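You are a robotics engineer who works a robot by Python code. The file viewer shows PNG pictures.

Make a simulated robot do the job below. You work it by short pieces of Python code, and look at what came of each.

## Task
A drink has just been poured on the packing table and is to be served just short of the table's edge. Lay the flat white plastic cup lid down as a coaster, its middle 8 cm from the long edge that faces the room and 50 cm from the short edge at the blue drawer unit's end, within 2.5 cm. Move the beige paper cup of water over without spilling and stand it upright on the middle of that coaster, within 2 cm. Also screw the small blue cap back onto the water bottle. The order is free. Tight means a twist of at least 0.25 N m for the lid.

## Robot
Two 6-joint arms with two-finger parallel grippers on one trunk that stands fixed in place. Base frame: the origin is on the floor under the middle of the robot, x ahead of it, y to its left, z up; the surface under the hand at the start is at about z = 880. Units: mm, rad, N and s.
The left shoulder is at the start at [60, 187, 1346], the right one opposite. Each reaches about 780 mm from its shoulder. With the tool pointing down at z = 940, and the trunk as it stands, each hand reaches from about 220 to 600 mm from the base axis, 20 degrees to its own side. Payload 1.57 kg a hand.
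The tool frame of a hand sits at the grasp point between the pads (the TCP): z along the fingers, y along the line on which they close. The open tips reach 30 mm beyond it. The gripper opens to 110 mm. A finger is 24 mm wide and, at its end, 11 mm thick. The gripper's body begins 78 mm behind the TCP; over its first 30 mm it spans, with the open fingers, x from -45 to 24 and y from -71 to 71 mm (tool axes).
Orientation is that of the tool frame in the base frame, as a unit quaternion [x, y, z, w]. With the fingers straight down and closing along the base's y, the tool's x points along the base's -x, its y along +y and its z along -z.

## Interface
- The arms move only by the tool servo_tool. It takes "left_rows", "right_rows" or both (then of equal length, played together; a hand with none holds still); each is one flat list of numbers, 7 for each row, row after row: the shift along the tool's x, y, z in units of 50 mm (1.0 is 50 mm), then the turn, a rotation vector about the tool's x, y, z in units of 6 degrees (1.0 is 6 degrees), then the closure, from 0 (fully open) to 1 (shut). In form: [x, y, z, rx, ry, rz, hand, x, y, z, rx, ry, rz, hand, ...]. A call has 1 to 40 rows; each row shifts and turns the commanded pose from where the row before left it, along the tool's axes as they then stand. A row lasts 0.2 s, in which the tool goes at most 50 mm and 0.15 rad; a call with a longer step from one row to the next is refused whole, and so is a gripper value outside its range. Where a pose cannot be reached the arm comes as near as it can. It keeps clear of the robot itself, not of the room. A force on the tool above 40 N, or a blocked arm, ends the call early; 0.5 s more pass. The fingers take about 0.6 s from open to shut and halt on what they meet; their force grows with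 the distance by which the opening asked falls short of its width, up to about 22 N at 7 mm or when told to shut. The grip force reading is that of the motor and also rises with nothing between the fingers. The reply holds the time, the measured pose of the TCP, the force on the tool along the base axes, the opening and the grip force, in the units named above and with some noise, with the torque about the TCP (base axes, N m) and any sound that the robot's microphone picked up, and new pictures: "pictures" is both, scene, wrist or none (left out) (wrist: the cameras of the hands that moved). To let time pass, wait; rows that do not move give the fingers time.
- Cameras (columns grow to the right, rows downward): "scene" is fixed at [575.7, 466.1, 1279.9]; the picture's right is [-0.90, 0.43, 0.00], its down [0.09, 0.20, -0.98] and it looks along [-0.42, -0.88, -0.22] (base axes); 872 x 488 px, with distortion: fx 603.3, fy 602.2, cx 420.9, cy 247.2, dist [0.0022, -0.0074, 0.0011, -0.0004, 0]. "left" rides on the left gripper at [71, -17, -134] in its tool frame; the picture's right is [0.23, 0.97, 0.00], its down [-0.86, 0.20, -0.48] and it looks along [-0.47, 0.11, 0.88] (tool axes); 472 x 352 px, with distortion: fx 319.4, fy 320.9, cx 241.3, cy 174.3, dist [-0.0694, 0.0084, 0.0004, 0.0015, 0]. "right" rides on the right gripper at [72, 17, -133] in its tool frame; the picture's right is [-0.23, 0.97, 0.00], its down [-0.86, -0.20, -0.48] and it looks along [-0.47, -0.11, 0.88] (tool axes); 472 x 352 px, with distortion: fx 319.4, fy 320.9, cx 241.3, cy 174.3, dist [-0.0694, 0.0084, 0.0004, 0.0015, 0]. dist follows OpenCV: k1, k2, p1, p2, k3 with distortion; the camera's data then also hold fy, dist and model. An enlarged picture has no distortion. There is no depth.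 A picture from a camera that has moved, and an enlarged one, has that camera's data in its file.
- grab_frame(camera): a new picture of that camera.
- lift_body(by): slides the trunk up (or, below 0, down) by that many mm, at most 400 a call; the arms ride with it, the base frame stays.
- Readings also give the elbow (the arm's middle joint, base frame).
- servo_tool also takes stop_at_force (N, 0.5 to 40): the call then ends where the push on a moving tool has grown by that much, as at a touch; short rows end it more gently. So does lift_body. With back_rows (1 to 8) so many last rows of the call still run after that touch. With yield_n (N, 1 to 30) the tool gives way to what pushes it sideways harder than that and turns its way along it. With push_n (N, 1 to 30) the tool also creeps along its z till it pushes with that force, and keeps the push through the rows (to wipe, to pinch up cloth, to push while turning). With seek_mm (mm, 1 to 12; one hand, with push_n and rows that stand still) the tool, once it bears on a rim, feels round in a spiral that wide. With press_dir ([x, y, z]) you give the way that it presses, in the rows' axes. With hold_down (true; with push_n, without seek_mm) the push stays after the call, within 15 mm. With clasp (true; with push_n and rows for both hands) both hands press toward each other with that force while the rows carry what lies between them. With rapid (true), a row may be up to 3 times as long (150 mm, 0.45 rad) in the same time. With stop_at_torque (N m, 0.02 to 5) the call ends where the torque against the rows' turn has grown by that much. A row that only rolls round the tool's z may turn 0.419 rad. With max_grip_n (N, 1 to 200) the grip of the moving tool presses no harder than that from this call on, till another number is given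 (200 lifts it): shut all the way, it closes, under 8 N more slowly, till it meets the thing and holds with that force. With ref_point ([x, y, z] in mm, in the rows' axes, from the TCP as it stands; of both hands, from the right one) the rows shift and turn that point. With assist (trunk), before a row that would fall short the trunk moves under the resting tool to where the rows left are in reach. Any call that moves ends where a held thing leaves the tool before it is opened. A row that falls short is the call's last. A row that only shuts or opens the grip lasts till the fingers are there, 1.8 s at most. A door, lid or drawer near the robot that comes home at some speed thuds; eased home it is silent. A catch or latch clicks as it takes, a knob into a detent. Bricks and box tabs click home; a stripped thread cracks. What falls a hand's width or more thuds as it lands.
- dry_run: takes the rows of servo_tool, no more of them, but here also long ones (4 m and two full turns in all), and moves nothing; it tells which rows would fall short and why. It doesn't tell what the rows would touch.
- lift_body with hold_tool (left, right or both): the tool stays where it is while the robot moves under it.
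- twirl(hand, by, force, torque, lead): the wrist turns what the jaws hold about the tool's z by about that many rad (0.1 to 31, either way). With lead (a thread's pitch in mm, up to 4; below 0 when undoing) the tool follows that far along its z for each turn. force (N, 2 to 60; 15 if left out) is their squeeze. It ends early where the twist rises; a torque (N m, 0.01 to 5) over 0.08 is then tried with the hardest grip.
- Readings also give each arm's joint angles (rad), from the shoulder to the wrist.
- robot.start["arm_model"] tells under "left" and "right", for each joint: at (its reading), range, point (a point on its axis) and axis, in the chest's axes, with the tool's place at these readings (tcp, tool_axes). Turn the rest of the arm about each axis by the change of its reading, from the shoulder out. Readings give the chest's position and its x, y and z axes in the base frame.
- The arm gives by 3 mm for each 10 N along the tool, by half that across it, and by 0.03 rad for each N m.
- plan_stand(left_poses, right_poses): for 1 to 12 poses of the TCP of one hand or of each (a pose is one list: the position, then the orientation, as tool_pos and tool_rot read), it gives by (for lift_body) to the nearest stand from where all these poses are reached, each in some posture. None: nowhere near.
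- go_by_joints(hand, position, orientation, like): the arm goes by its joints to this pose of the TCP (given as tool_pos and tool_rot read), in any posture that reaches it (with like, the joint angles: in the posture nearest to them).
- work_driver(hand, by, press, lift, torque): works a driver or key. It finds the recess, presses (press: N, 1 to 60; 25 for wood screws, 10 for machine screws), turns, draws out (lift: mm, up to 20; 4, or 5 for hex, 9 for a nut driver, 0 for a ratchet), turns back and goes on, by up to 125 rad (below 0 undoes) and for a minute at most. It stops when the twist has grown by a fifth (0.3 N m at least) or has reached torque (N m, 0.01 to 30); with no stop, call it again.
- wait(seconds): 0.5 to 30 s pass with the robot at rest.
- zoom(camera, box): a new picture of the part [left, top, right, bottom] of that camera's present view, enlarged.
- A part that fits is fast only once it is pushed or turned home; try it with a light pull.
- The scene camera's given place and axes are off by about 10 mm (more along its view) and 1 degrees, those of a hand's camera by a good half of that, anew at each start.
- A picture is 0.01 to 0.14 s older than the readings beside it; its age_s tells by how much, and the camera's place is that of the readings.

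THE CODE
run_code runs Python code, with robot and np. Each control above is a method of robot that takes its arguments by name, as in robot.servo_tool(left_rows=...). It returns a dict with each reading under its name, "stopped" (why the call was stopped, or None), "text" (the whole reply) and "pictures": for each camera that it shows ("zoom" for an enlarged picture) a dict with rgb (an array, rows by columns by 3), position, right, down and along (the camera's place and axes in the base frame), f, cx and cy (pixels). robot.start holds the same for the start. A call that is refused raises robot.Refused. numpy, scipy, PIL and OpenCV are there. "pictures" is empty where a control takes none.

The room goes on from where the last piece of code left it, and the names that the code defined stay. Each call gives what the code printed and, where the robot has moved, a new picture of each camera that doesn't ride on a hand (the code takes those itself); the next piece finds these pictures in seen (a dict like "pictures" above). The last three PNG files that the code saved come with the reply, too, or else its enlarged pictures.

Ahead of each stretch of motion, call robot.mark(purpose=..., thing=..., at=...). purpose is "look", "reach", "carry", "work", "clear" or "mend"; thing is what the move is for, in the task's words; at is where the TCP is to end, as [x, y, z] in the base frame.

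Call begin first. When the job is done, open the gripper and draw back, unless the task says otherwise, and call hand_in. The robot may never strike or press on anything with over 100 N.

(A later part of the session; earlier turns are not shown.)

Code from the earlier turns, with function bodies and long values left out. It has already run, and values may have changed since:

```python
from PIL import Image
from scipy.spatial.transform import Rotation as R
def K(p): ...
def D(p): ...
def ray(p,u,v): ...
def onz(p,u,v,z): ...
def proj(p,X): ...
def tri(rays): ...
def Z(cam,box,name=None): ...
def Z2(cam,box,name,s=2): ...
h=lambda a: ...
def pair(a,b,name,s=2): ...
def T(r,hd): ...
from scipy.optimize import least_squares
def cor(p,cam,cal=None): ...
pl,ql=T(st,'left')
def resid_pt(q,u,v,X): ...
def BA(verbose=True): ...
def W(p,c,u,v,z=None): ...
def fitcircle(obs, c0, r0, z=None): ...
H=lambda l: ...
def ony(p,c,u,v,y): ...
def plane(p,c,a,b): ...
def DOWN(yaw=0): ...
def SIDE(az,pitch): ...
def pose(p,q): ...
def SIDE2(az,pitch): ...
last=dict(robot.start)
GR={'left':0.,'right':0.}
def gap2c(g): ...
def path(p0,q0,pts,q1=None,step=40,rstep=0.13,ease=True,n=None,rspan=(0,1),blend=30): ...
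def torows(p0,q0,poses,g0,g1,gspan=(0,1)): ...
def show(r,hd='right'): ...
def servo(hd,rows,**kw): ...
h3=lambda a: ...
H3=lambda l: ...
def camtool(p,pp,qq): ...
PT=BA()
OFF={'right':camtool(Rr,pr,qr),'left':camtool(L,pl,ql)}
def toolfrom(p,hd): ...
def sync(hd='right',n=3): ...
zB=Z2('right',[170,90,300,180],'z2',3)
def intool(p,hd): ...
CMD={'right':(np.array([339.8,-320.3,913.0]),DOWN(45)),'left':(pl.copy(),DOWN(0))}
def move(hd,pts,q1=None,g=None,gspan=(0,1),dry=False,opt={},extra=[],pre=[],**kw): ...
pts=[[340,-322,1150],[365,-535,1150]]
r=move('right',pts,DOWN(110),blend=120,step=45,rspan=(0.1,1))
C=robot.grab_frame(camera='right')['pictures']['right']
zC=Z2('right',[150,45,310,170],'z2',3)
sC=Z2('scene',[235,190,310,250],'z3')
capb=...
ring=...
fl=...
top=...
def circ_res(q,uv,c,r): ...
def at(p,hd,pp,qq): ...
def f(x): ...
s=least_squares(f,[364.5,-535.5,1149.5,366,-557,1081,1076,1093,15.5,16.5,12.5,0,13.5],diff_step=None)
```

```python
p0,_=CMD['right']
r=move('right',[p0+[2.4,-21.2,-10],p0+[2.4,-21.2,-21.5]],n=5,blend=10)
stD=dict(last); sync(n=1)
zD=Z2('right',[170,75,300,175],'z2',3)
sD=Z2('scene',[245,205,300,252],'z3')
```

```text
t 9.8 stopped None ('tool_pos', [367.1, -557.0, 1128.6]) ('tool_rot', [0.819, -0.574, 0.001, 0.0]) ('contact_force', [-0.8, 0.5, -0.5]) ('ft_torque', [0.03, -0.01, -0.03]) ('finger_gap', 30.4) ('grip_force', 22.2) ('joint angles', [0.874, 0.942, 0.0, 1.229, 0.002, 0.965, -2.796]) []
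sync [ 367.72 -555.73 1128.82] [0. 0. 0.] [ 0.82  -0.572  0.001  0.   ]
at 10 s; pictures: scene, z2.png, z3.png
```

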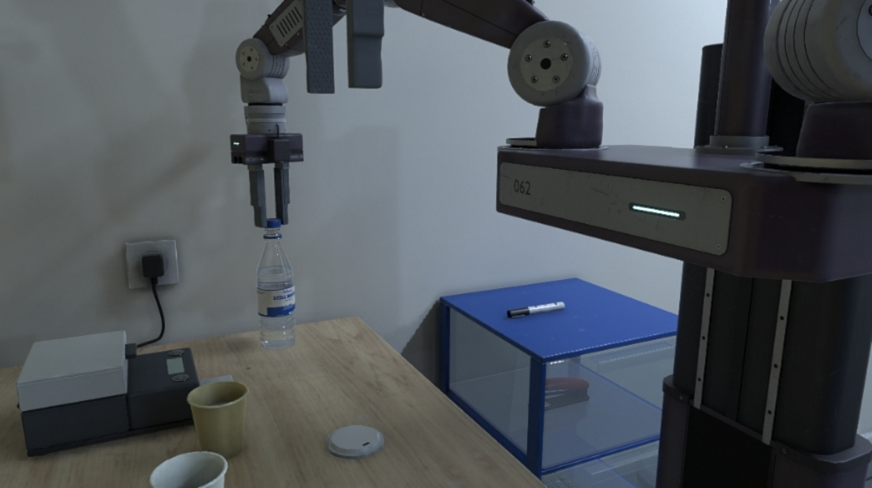

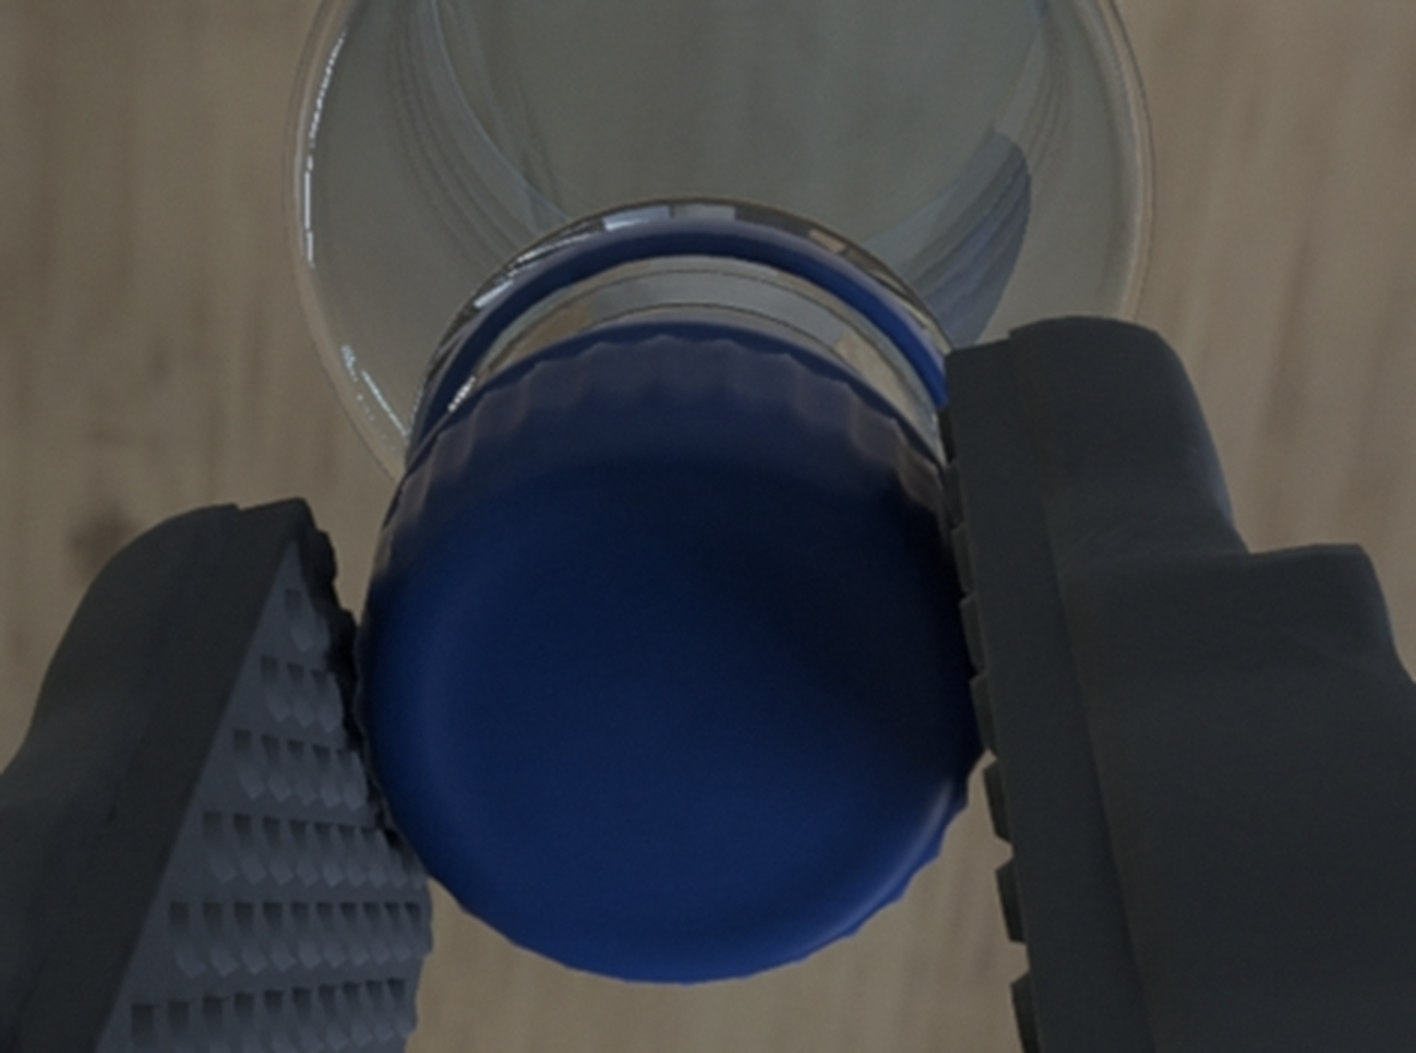

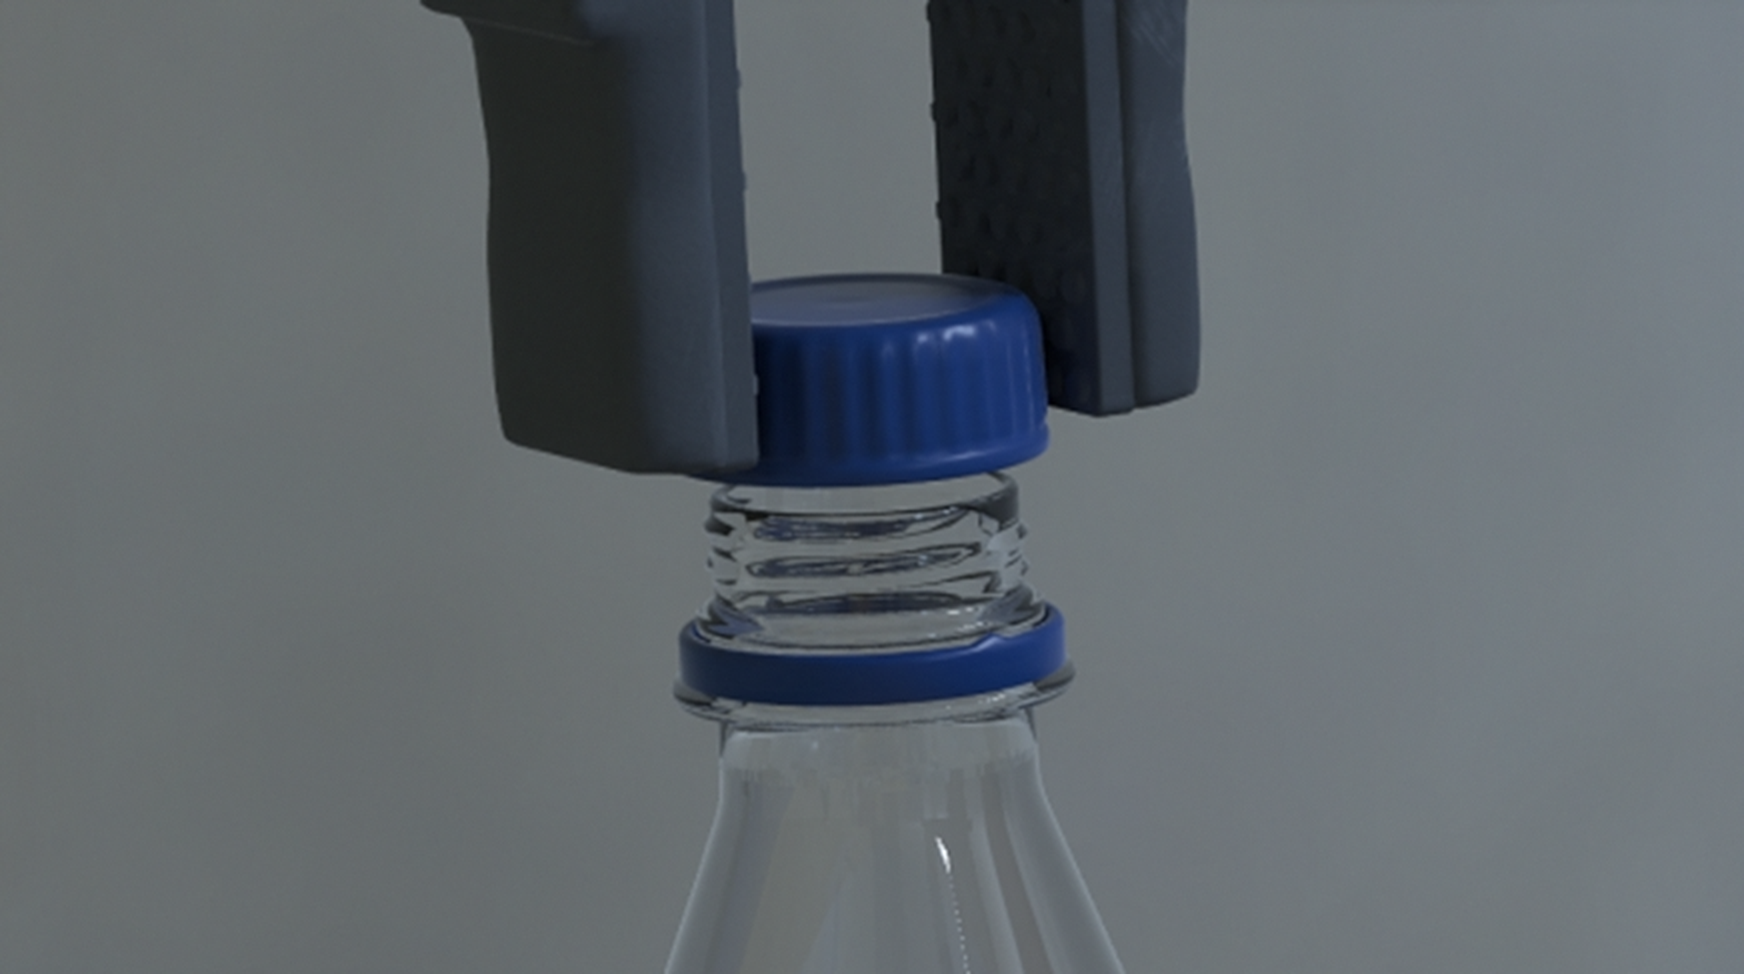

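```python
fc=fitcircle([('right',intool(zD,'right'),H3([(700,197),(560,228),(840,234),(470,300),(930,318),(412,415)]))],[0,0,51.5],16.4,z=51.5)
print(fc)
if np.hypot(*fc[0][:2])<1.0:
    p0,_=CMD['right']
    r=move('right',[p0+[0,0,-16]],n=10,ease=False,opt=dict(stop_at_force=4))
    print(r['text'])
    sE=Z2('scene',[245,205,300,252],'z3')
    bE=Z2('scene',[230,215,330,360],'z2',1)
```

```text
(array([ 0.4,  0.3, 51.5, 16. ]), np.float64(0.09))
t 11.2 stopped stopped in row 5 (right hand): the force on the tool changed by as much as was asked; the commanded pose now lies on the row's line, as far along as the tool got ('tool_pos', [369.9, -557.7, 1124.3]) ('tool_rot', [0.819, -0.574, 0.001, 0.0]) ('contact_force', [-0.8, -0.7, -0.6]) ('ft_torque', [0.0, -0.01, 0.02]) ('finger_gap', 30.4) ('grip_force', 22.1) ('joint angles', [0.874, 0.949, 0.0, 1.227, 0.002, 0.96, -2.796]) []
t: 11.2
left_tool_pos: [407.7, -23.8, 1334.3]
left_tool_rot: [0.002, 1.0, 0.001, -0.001]
left_contact_force: [0.3, -0.1, -0.4]
left_ft_torque: [0.0, 0.01, -0.02]
left_finger_gap: 109.9
left_grip_force: 0.1
left_joint angles: [-0.543, 0.435, 0.0, 1.323, 0.0, 1.384, 0.541]
left_elbow: [190.5, 112.9, 1588.8]
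right_tool_pos: [369.9, -557.7, 1124.3]
right_tool_rot: [0.819, -0.574, 0.001, 0.0]
right_contact_force: [-0.8, -0.7, -0.6]
right_ft_torque: [0.0, -0.01, 0.02]
right_finger_gap: 30.4
right_grip_force: 22.1
right_joint angles: [0.874, 0.949, 0.0, 1.227, 0.002, 0.96, -2.796]
right_elbow: [221.3, -382.0, 1484.9]
right joints allow a turn about the tool's z of: [5.76, -0.175]
trunk travel left (down, up): [-874.0, 116.0]
chest position: [1.5, -2.1, 1344.9]
chest axes: [[1.0, 0.0, -0.0014], [0.0, 1.0, 0.0022], [0.0014, -0.0022, 1.0]]
stopped in row 5 (right hand): the force on the tool changed by as much as was asked; the commanded pose now lies on the row's line, as far along as the tool got
at 11 s; pictures: scene, z3.png, z2.png
```

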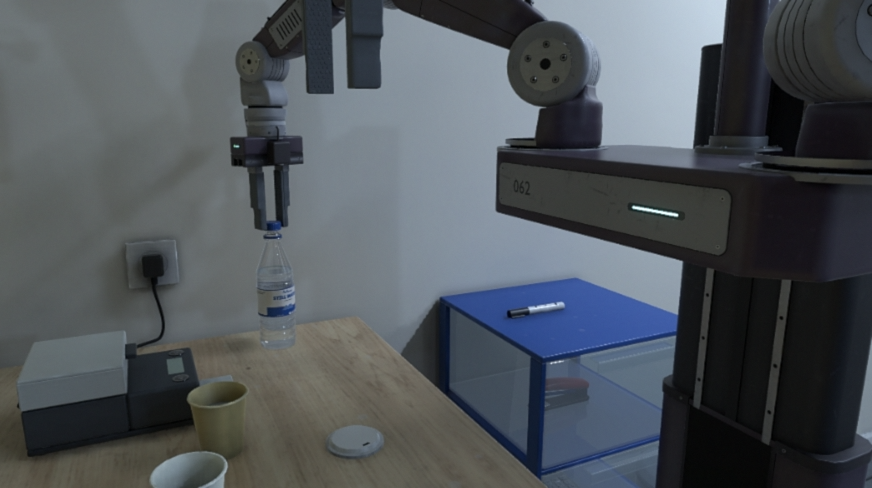

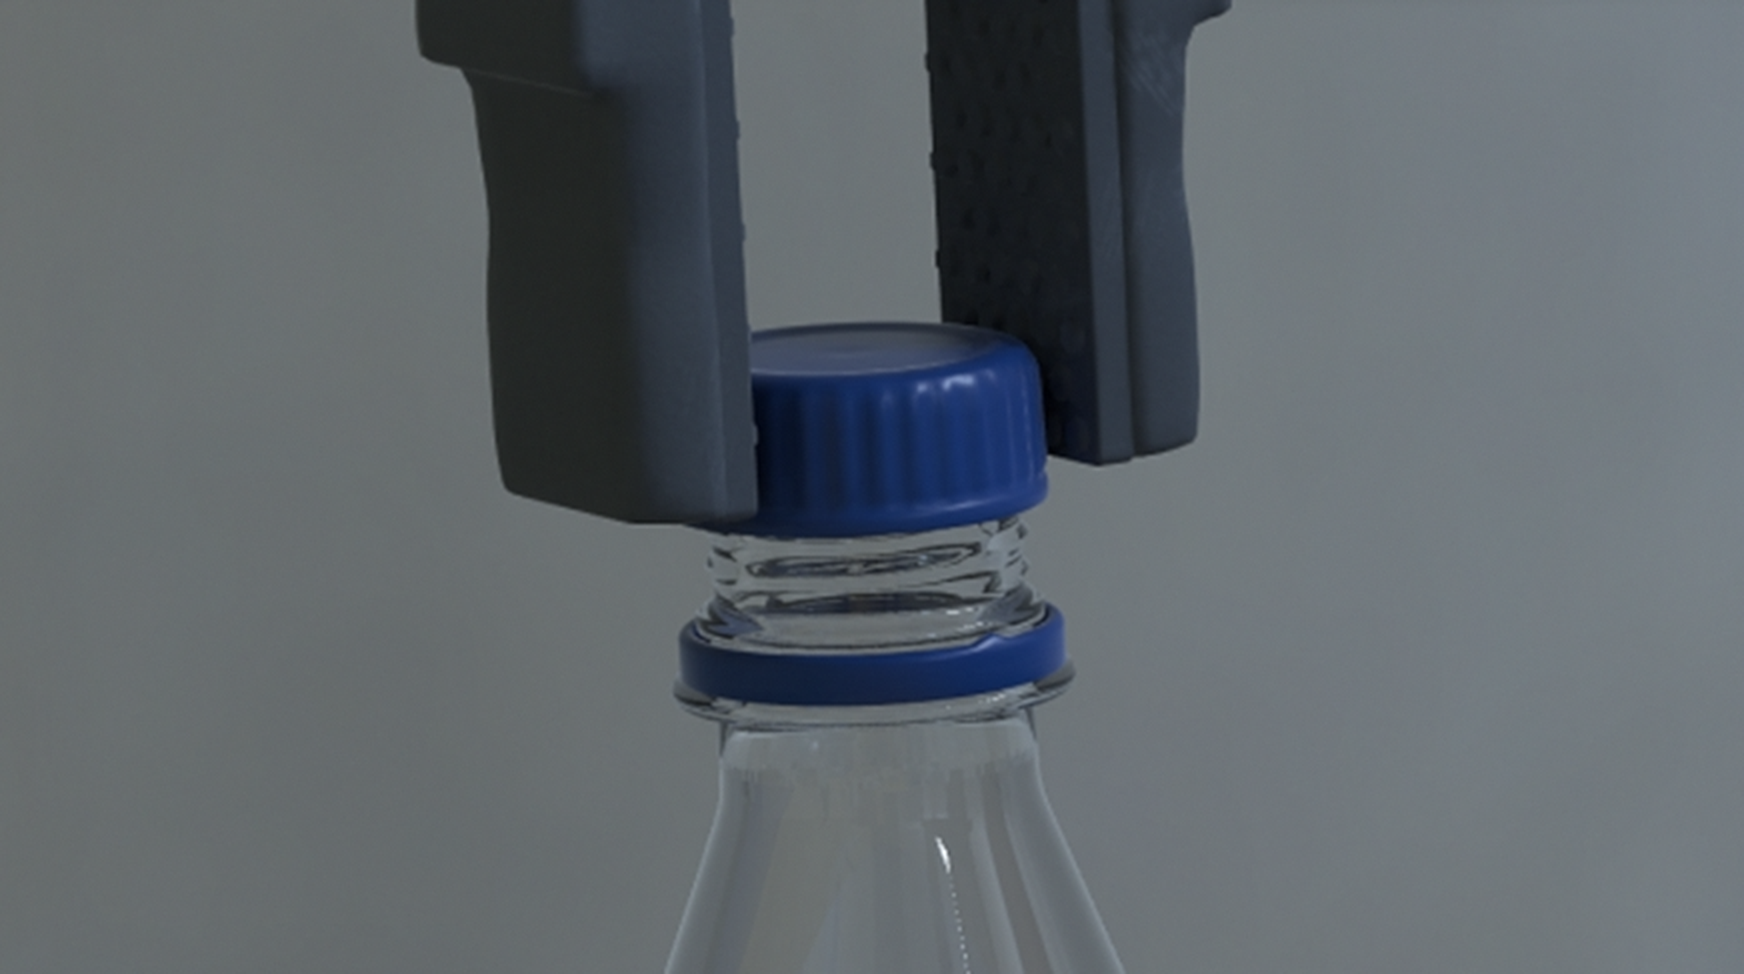

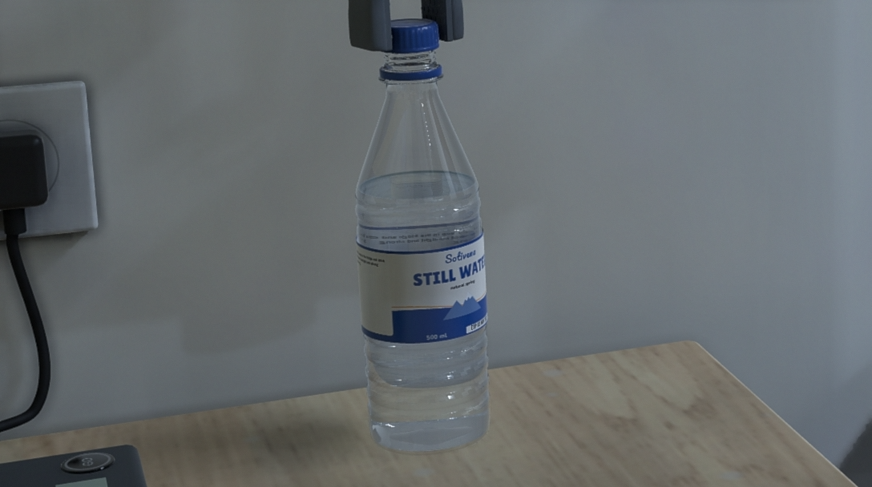

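```python
sync(n=1)
zE=Z2('right',[170,75,300,175],'z2',3)
```

```text
sync [ 367.48 -558.51 1125.24] [0. 0. 0.] [ 0.82  -0.573  0.     0.001]
at 11 s; pictures: z2.png
```

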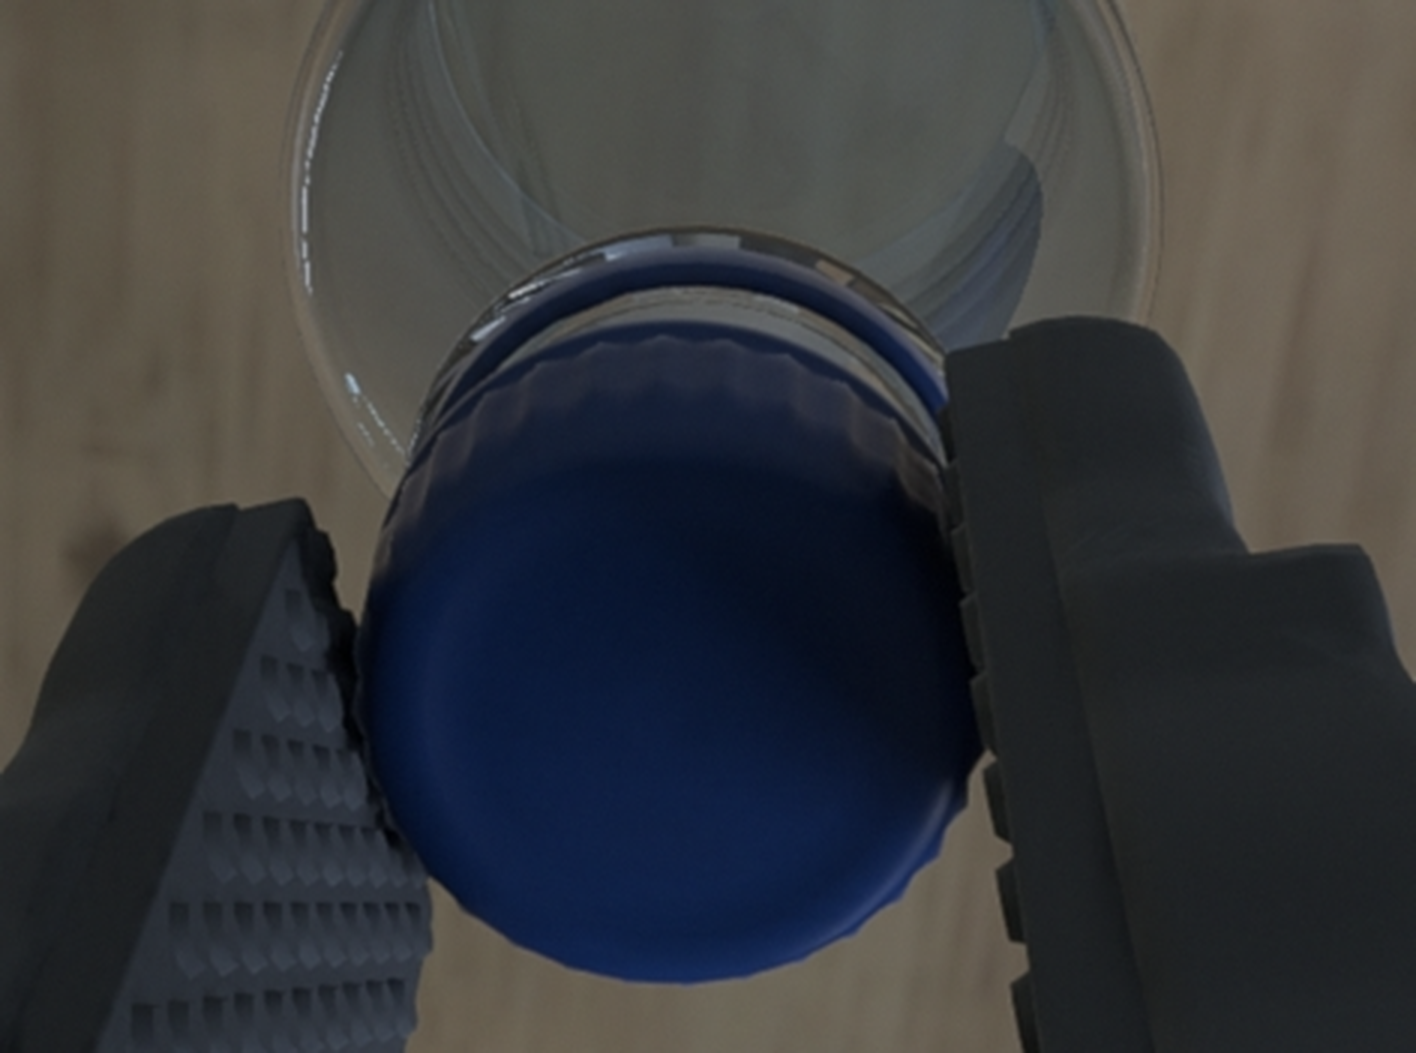

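```python
fc=fitcircle([('right',intool(zE,'right'),H3([(700,226),(560,257),(840,262),(470,328),(930,343),(412,435)]))],[0,0,47.3],16.4,z=47.3)
print(fc)
robot.mark(purpose='work',thing='small blue cap',at=[367,-556,1116])
rows=[0.1/50,0.6/50,0,0,0,0,1]+[0,0,0,0,0,0,1]*2+[0,0,0,0,0,2,1]*6
r=servo('right',rows,push_n=6,stop_at_torque=0.2)
print(r['text'].split('right_elbow')[1])
sE=Z2('scene',[245,205,300,252],'z3')
bE=Z2('scene',[230,215,330,360],'z2',1)
```

```text
(array([ 0. ,  0.4, 47.3, 15.9]), np.float64(0.09))
t 13.5 stopped None ('tool_pos', [367.5, -556.3, 1117.6]) ('tool_rot', [-0.329, 0.944, -0.003, 0.002]) ('contact_force', [0.5, -0.1, 3.8]) ('ft_torque', [0.0, -0.06, 0.03]) ('finger_gap', 30.4) ('grip_force', 21.4) ('joint angles', [0.874, 0.962, 0.0, 1.234, 0.0, 0.939, -1.546]) []
: [222.1, -383.0, 1483.6]
right joints allow a turn about the tool's z of: [4.538, -1.396]
trunk travel left (down, up): [-874.0, 116.0]
chest position: [0.0, -1.3, 1345.8]
chest axes: [[1.0, 0.0, -0.0006], [0.0, 1.0, 0.0011], [0.0006, -0.0011, 1.0]]
at 14 s; pictures: scene, z3.png, z2.png
```

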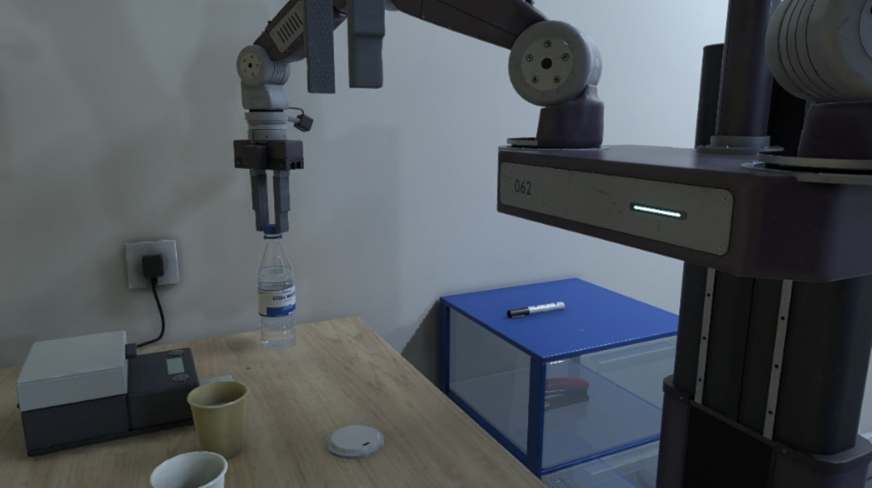

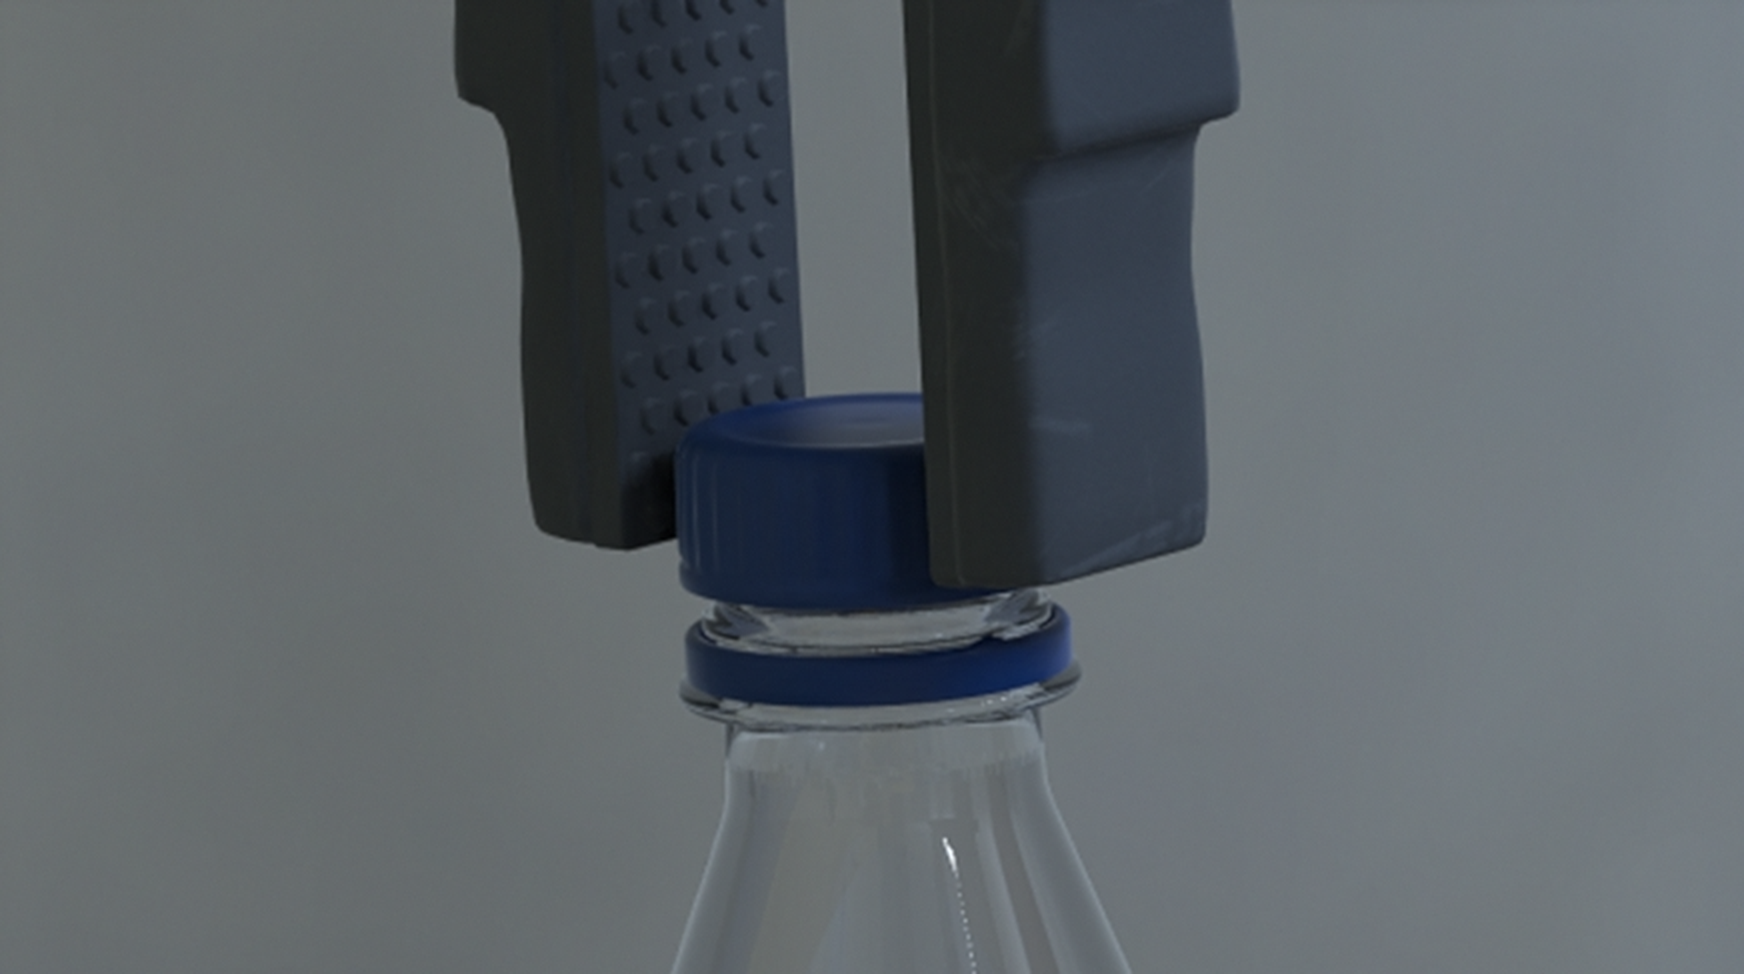

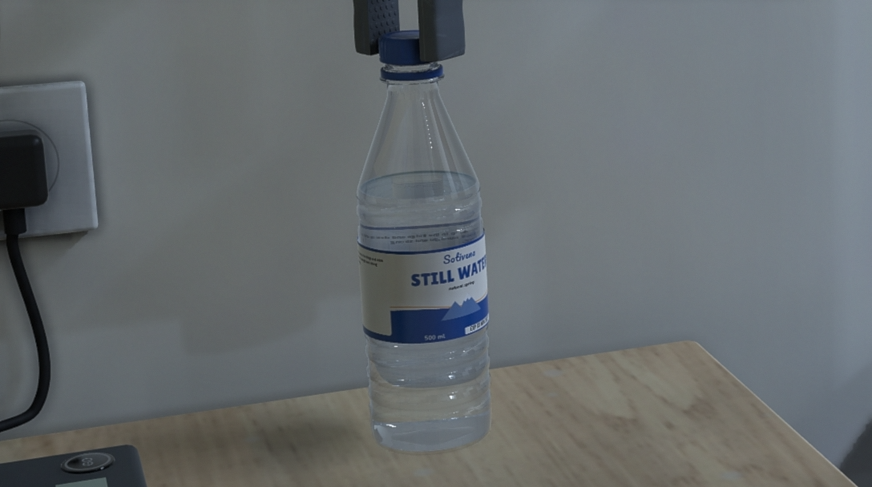

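```python
def neckpics():
    a=Z('scene',[245,205,300,252]); b=Z('scene',[230,215,330,360])
    Image.fromarray(np.clip(np.hstack([a['rgb'][:,200:680],b['rgb'][:,280:580]])*1.4,0,255).astype(np.uint8)).resize((1560,974),Image.LANCZOS).save('z1.png'); return a,b
r=servo('right',[0,0,0,0,0,2,1]*11,push_n=12,stop_at_torque=0.2)
print(r['text'].split('right_elbow')[1])
neckpics();
```

```text
t 16.1 stopped None ('tool_pos', [367.5, -555.6, 1116.9]) ('tool_rot', [0.731, 0.682, -0.004, 0.0]) ('contact_force', [-0.2, -1.3, 11.7]) ('ft_torque', [0.06, 0.13, 0.03]) ('finger_gap', 30.4) ('grip_force', 22.1) ('joint angles', [0.873, 0.976, 0.0, 1.215, -0.009, 0.951, 0.771]) []
: [225.2, -383.6, 1480.0]
right joints allow a turn about the tool's z of: [2.094, -3.665]
trunk travel left (down, up): [-874.0, 116.0]
chest position: [-0.2, -0.4, 1345.9]
chest axes: [[1.0, 0.0, -0.0002], [0.0, 1.0, 0.0005], [0.0002, -0.0005, 1.0]]
at 16 s; pictures: scene, z1.png
```

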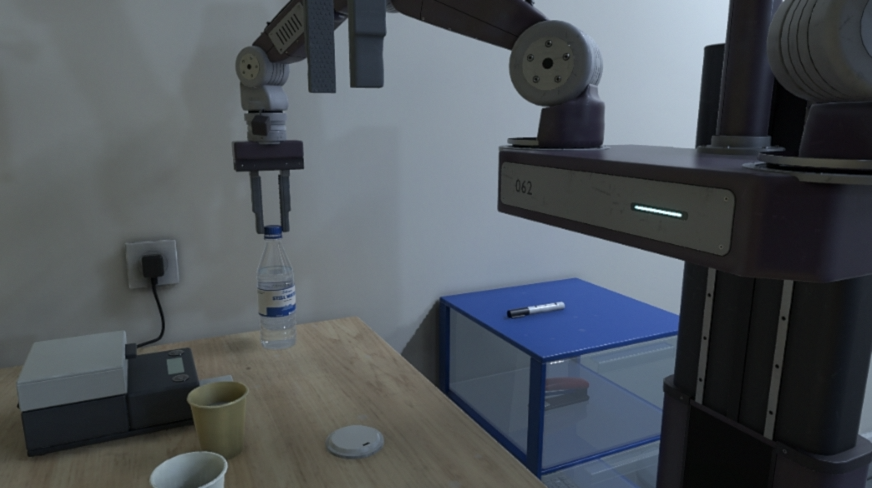

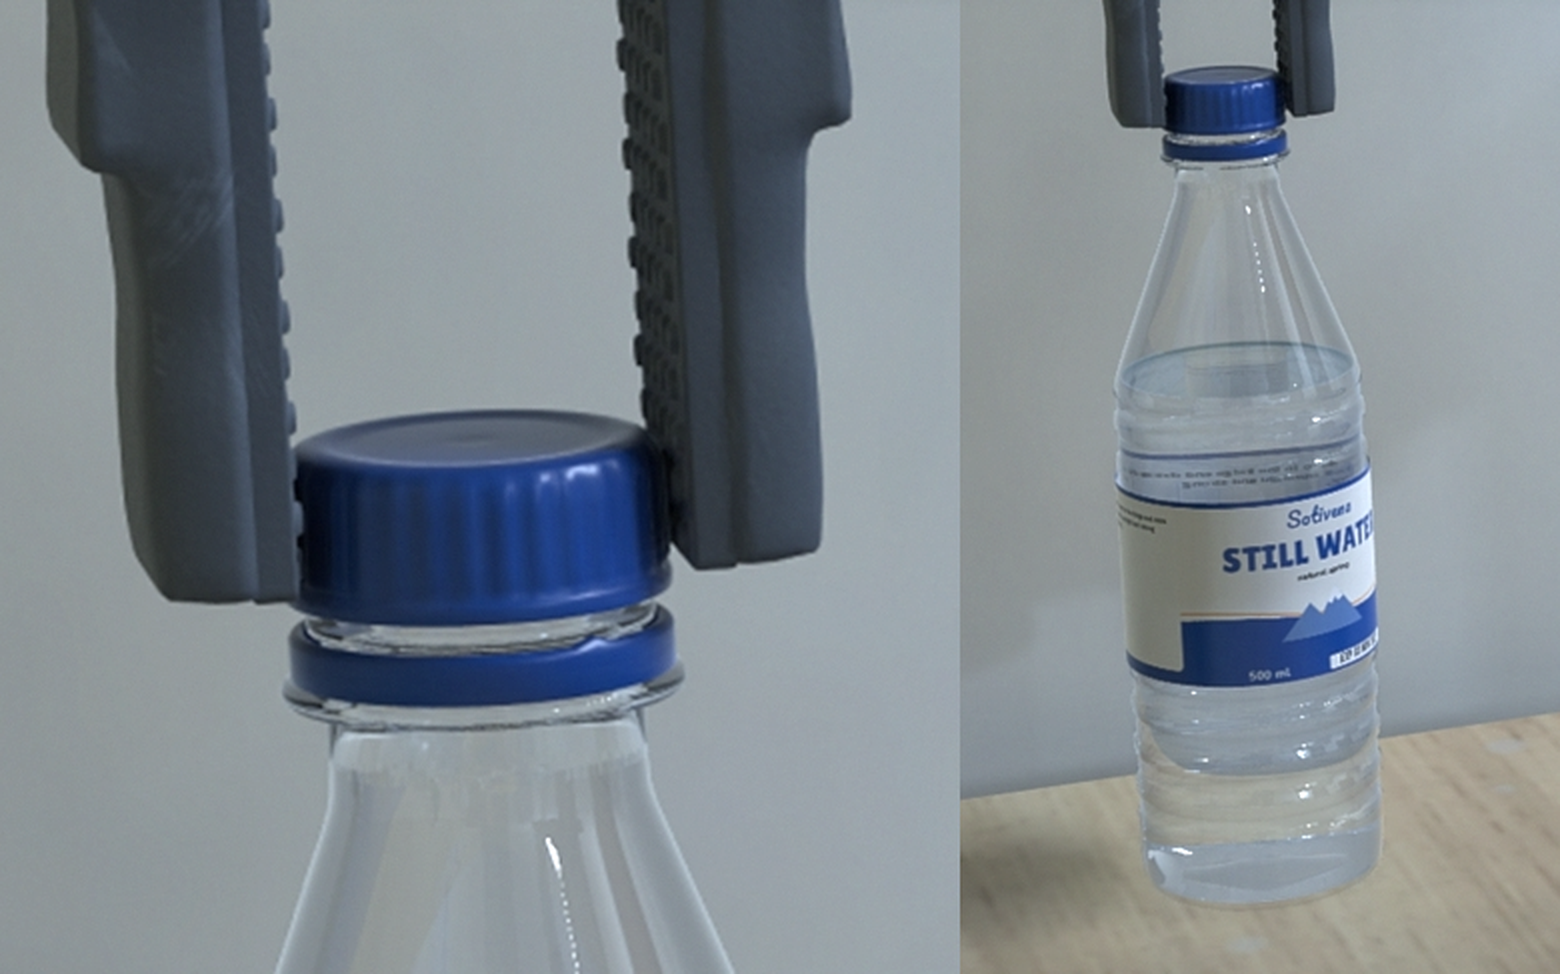

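```python
r=servo('right',[0,0,0,0,0,2,1]*9+[0,0,0,0,0,1.5,1],push_n=12,stop_at_torque=0.15)
print(r['text'].split('right_elbow')[1])
neckpics();
```

```text
t 19.4 stopped None ('tool_pos', [366.7, -555.6, 1114.3]) ('tool_rot', [0.964, -0.266, -0.001, -0.001]) ('contact_force', [0.0, 0.5, 11.1]) ('ft_torque', [0.02, 0.05, 0.1]) ('finger_gap', 30.4) ('grip_force', 22.1) ('joint angles', [0.876, 0.976, 0.0, 1.216, 0.002, 0.951, 2.801]) []
: [223.0, -385.0, 1477.9]
right joints allow a turn about the tool's z of: [0.175, -5.76]
trunk travel left (down, up): [-874.0, 116.0]
chest position: [-0.0, -0.2, 1345.8]
chest axes: [[1.0, 0.0, -0.0004], [0.0, 1.0, 0.0004], [0.0004, -0.0004, 1.0]]
at 19 s; pictures: scene, z1.png
```

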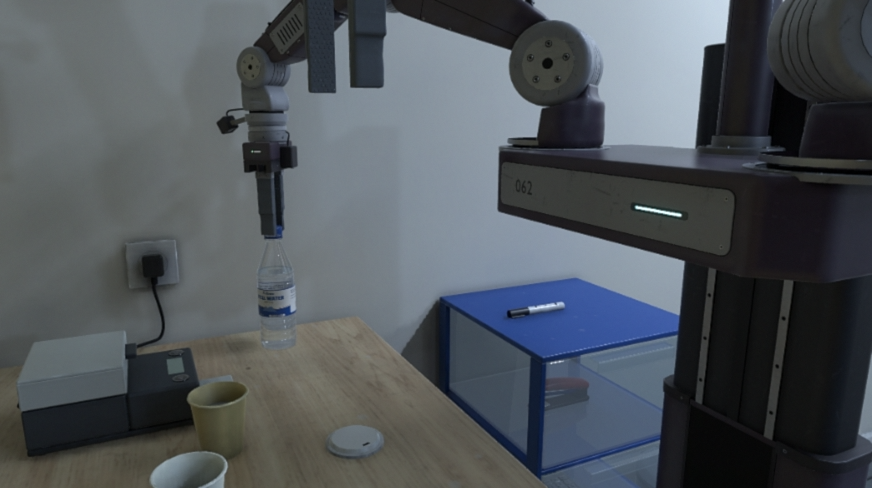

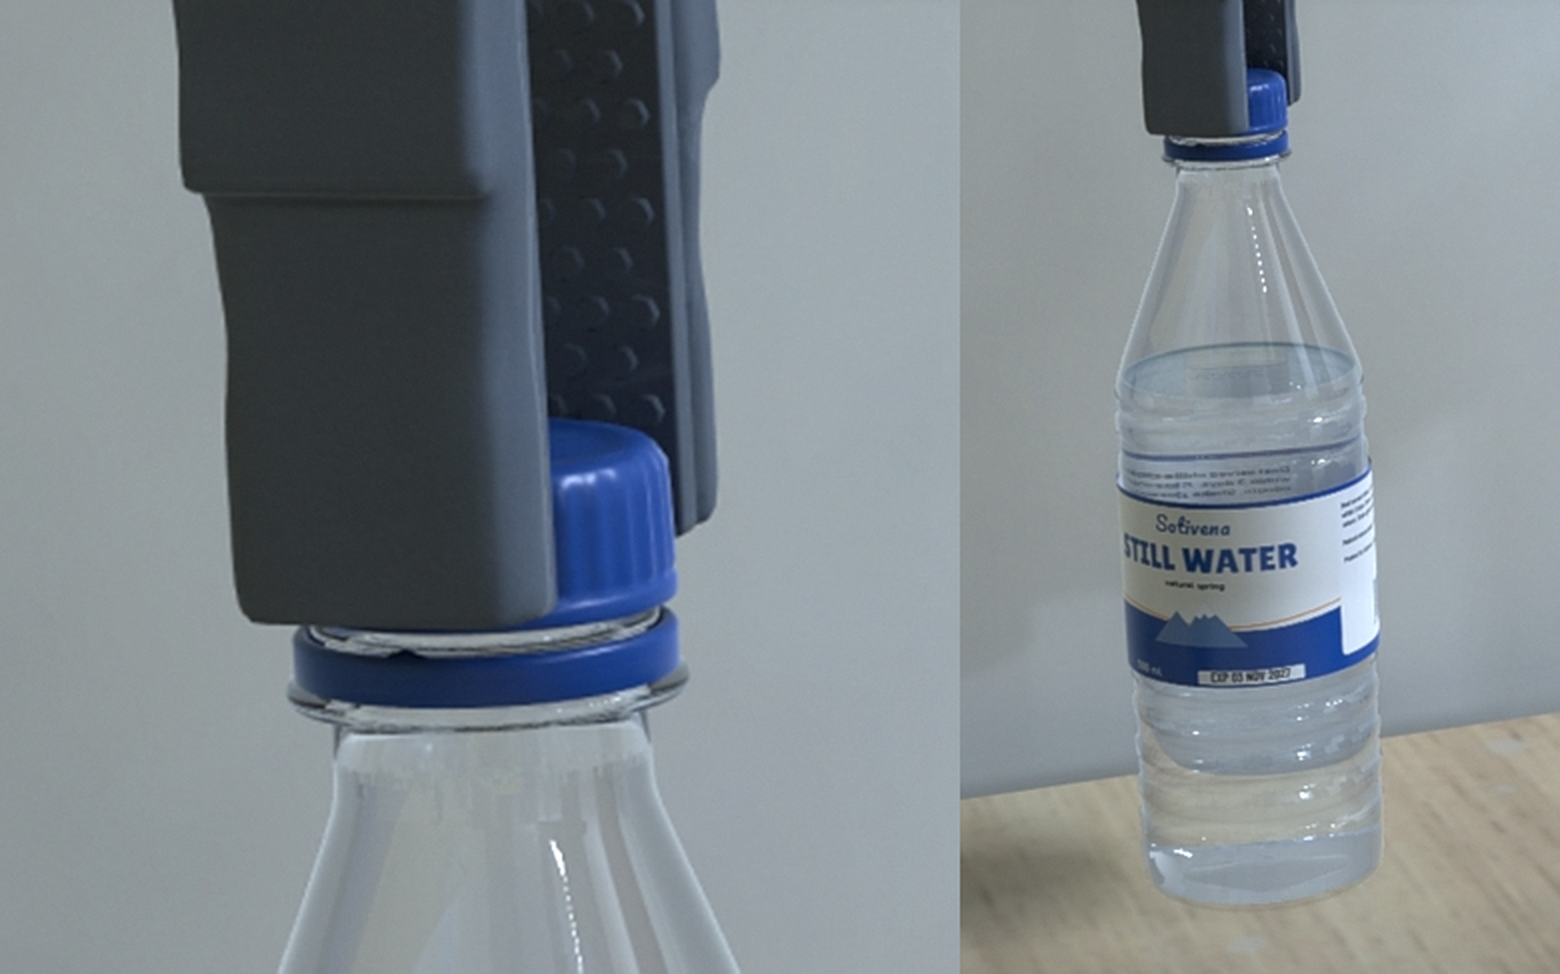

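```python
CMD['right']=(np.array([367.,-556,1115.2]),DOWN(-211))
BOT=np.array([367.,-556]); SH=np.array([60.,187.5])
azB=np.degrees(np.arctan2(*(BOT-SH)[::-1])); dB=(BOT-SH)/np.linalg.norm(BOT-SH)
HOLD=SH+dB*682; print(azB,HOLD)
sm=lambda t:(lambda u:3*u*u-2*u**3)(np.clip(t,0,1))
def cyl(az,rad,z,pitch,roll):
    a=np.radians(az); return np.array([SH[0]+rad*np.cos(a),SH[1]+rad*np.sin(a),z]),SIDE2(az,pitch)*R.from_euler('z',roll,degrees=True)
pl0=np.array([407.5,-23.2,1333.8]); CMD['left']=(pl0,DOWN(0))
az0=np.degrees(np.arctan2(*(pl0[:2]-SH)[::-1])); r0=np.linalg.norm(pl0[:2]-SH)
roll0=np.degrees((SIDE2(az0,90).inv()*DOWN(0)).as_rotvec())[2]; print(az0,r0,roll0)
N=20
Lp=[];Rp=[]
for i in range(1,N+1):
    t=i/N
    p,q=cyl(az0+(azB-az0)*sm(t/.75),r0+(675-r0)*sm(t),1333.8+(996-1333.8)*sm(t/.9),90+(27-90)*sm(t/.95),roll0*(1-sm(t)))
    Lp.append((p,q,t))
    xy=BOT+(HOLD-BOT)*sm((t-.3)/.7)
    Rp.append((np.r_[xy,1133.],DOWN(-211+115*sm(t)),t))
lr=torows(*CMD['left'],Lp,0,0); rr=torows(np.r_[BOT,1133.],DOWN(-211),Rp,1,1)
for x in (lr,rr):
    a=np.array(x).reshape(-1,7); print(np.linalg.norm(a[:,:3],axis=1).max()*50,np.radians(np.linalg.norm(a[:,3:6],axis=1).max()*6))
print(robot.dry_run(left_rows=[0.]*7+lr,right_rows=[0,0,-18/50,0,0,0,1]+rr)['text'])
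for (p,q,t),(p2,_,_) in zip(Lp,Rp): print(p.round(),(p-q.apply([0,0,243])).round(),p2.round())
```

```text
-67.56368693561797 [ 320.29  -442.876]
-31.229729290136433 406.3874259865824 -31.229729290136426
46.70646512260539 0.13136914202248648
13.02387499288679 0.1500328658245627
left hand would fall short: row 20 (row 20: the arm would meet the robot's body; short by 5.0 mm and 0.017 rad; the last pose is in reach with the trunk moved by -50.0 mm; with assist the robot looks for a place from which the rows are in reach)
[ 407.  -27. 1331.] [ 406.  -26. 1574.] [ 367. -556. 1133.]
[ 407.  -38. 1322.] [ 400.  -33. 1565.] [ 367. -556. 1133.]
[ 406.  -55. 1309.] [ 392.  -45. 1551.] [ 367. -556. 1133.]
[ 404.  -78. 1291.] [ 380.  -59. 1532.] [ 367. -556. 1133.]
[ 400. -105. 1270.] [ 366.  -75. 1509.] [ 367. -556. 1133.]
[ 394. -135. 1246.] [ 349.  -92. 1481.] [ 367. -556. 1133.]
[ 385. -168. 1220.] [ 331. -109. 1450.] [ 366. -554. 1133.]
[ 374. -203. 1193.] [ 312. -126. 1415.] [ 364. -550. 1133.]
[ 360. -238. 1165.] [ 292. -141. 1377.] [ 361. -543. 1133.]
[ 345. -272. 1137.] [ 274. -156. 1338.] [ 358. -534. 1133.]
[ 330. -304. 1110.] [ 257. -170. 1299.] [ 353. -523. 1133.]
[ 316. -333. 1084.] [ 242. -183. 1259.] [ 349. -511. 1133.]
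[ 306. -359. 1060.] [ 232. -194. 1222.] [ 344. -499. 1133.]
[ 300. -381. 1039.] [ 225. -204. 1188.] [ 339. -487. 1133.]
[ 302. -398. 1021.] [ 225. -212. 1158.] [ 334. -476. 1133.]
[ 307. -411. 1008.] [ 228. -218. 1134.] [ 330. -465. 1133.]
[ 311. -421.  999.] [ 230. -225. 1117.] [ 326. -456. 1133.]
[ 315. -429.  996.] [ 232. -230. 1108.] [ 323. -449. 1133.]
[ 317. -435.  996.] [ 234. -234. 1106.] [ 321. -445. 1133.]
[ 318. -436.  996.] [ 235. -236. 1106.] [ 320. -443. 1133.]
at 19 s; pictures: scene
```

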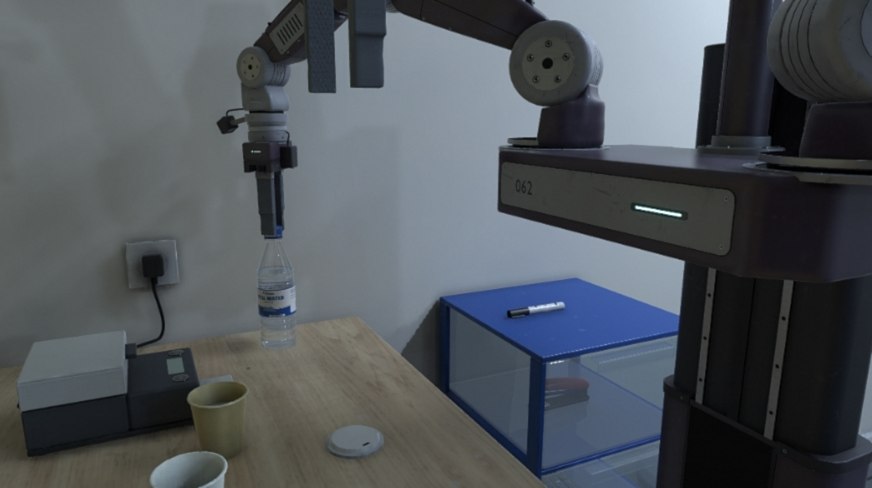

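```python
HOLD=np.array([357.,-424.]); azH=np.degrees(np.arctan2(*(HOLD-SH)[::-1])); rH=np.linalg.norm(HOLD-SH); ZL=1135.
print(azH,rH)
Lp=[];Rp=[]
for i in range(1,N+1):
    t=i/N
    p,q=cyl(az0+(azH-az0)*sm(t/.75),r0+(rH-7-r0)*sm(t),1333.8+(999-1333.8)*sm(t/.9),90+(27-90)*sm(t/.95),roll0*(1-sm(t)))
    Lp.append((p,q,t))
    xy=BOT+(HOLD-BOT)*sm((t-.25)/.75)
    Rp.append((np.r_[xy,ZL],DOWN(-211+111*sm(t)),t))
lr=torows(*CMD['left'],Lp,0,0); rr=torows(np.r_[BOT,ZL],DOWN(-211),Rp,1,1)
for x in (lr,rr):
    a=np.array(x).reshape(-1,7); print(np.linalg.norm(a[:,:3],axis=1).max()*50,np.radians(np.linalg.norm(a[:,3:6],axis=1).max()*6))
print(robot.dry_run(left_rows=[0.]*7+lr,right_rows=[0,0,-20/50,0,0,0,1]+rr)['text'])
print(robot.dry_run(left_rows=[0.]*7+lr+[0.]*7,right_rows=[0,0,-20/50,0,0,0,1]+rr+[0,0,0,0,0,100/6,1])['text'])
# bottle axis in the left tool's frame along the way
for (p,q,t),(p2,_,_) in list(zip(Lp,Rp))[9:]: print(t,q.inv().apply(np.r_[p2[:2],p[2]]-p).round())
```

```text
-64.09457503508679 679.8097160235355
44.44364547545301 0.12700658860514413
13.218213002706186 0.1448143313610997
every row is in reach
every row is in reach
0.5 [-133. -193.  122.]
0.55 [-121. -139.  121.]
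0.6 [-104.  -93.  114.]
0.65 [-84. -56. 102.]
0.7 [-63. -30.  85.]
0.75 [-44. -16.  67.]
0.8 [-29. -10.  48.]
0.85 [-17.  -6.  31.]
0.9 [-9. -3. 18.]
0.95 [-5. -1.  9.]
1.0 [-3. -0.  6.]
at 19 s; pictures: scene
```

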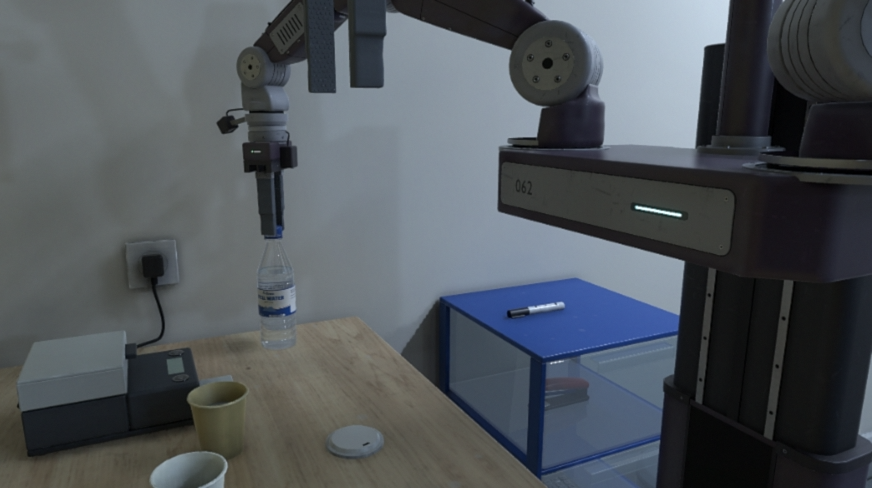

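```python
robot.mark(purpose='carry',thing='water bottle',at=[357,-424,1135])
r=move('right',[[367,-556,ZL]],n=4)
neckpics();
```

```text
t 21.2 stopped None ('tool_pos', [368.7, -554.6, 1132.5]) ('tool_rot', [0.964, -0.266, -0.001, -0.001]) ('contact_force', [0.5, -0.4, -4.5]) ('ft_torque', [-0.01, 0.0, -0.02]) ('finger_gap', 30.4) ('grip_force', 21.7) ('joint angles', [0.873, 0.937, 0.0, 1.225, 0.0, 0.981, 2.805]) []
at 21 s; pictures: scene, z1.png
```

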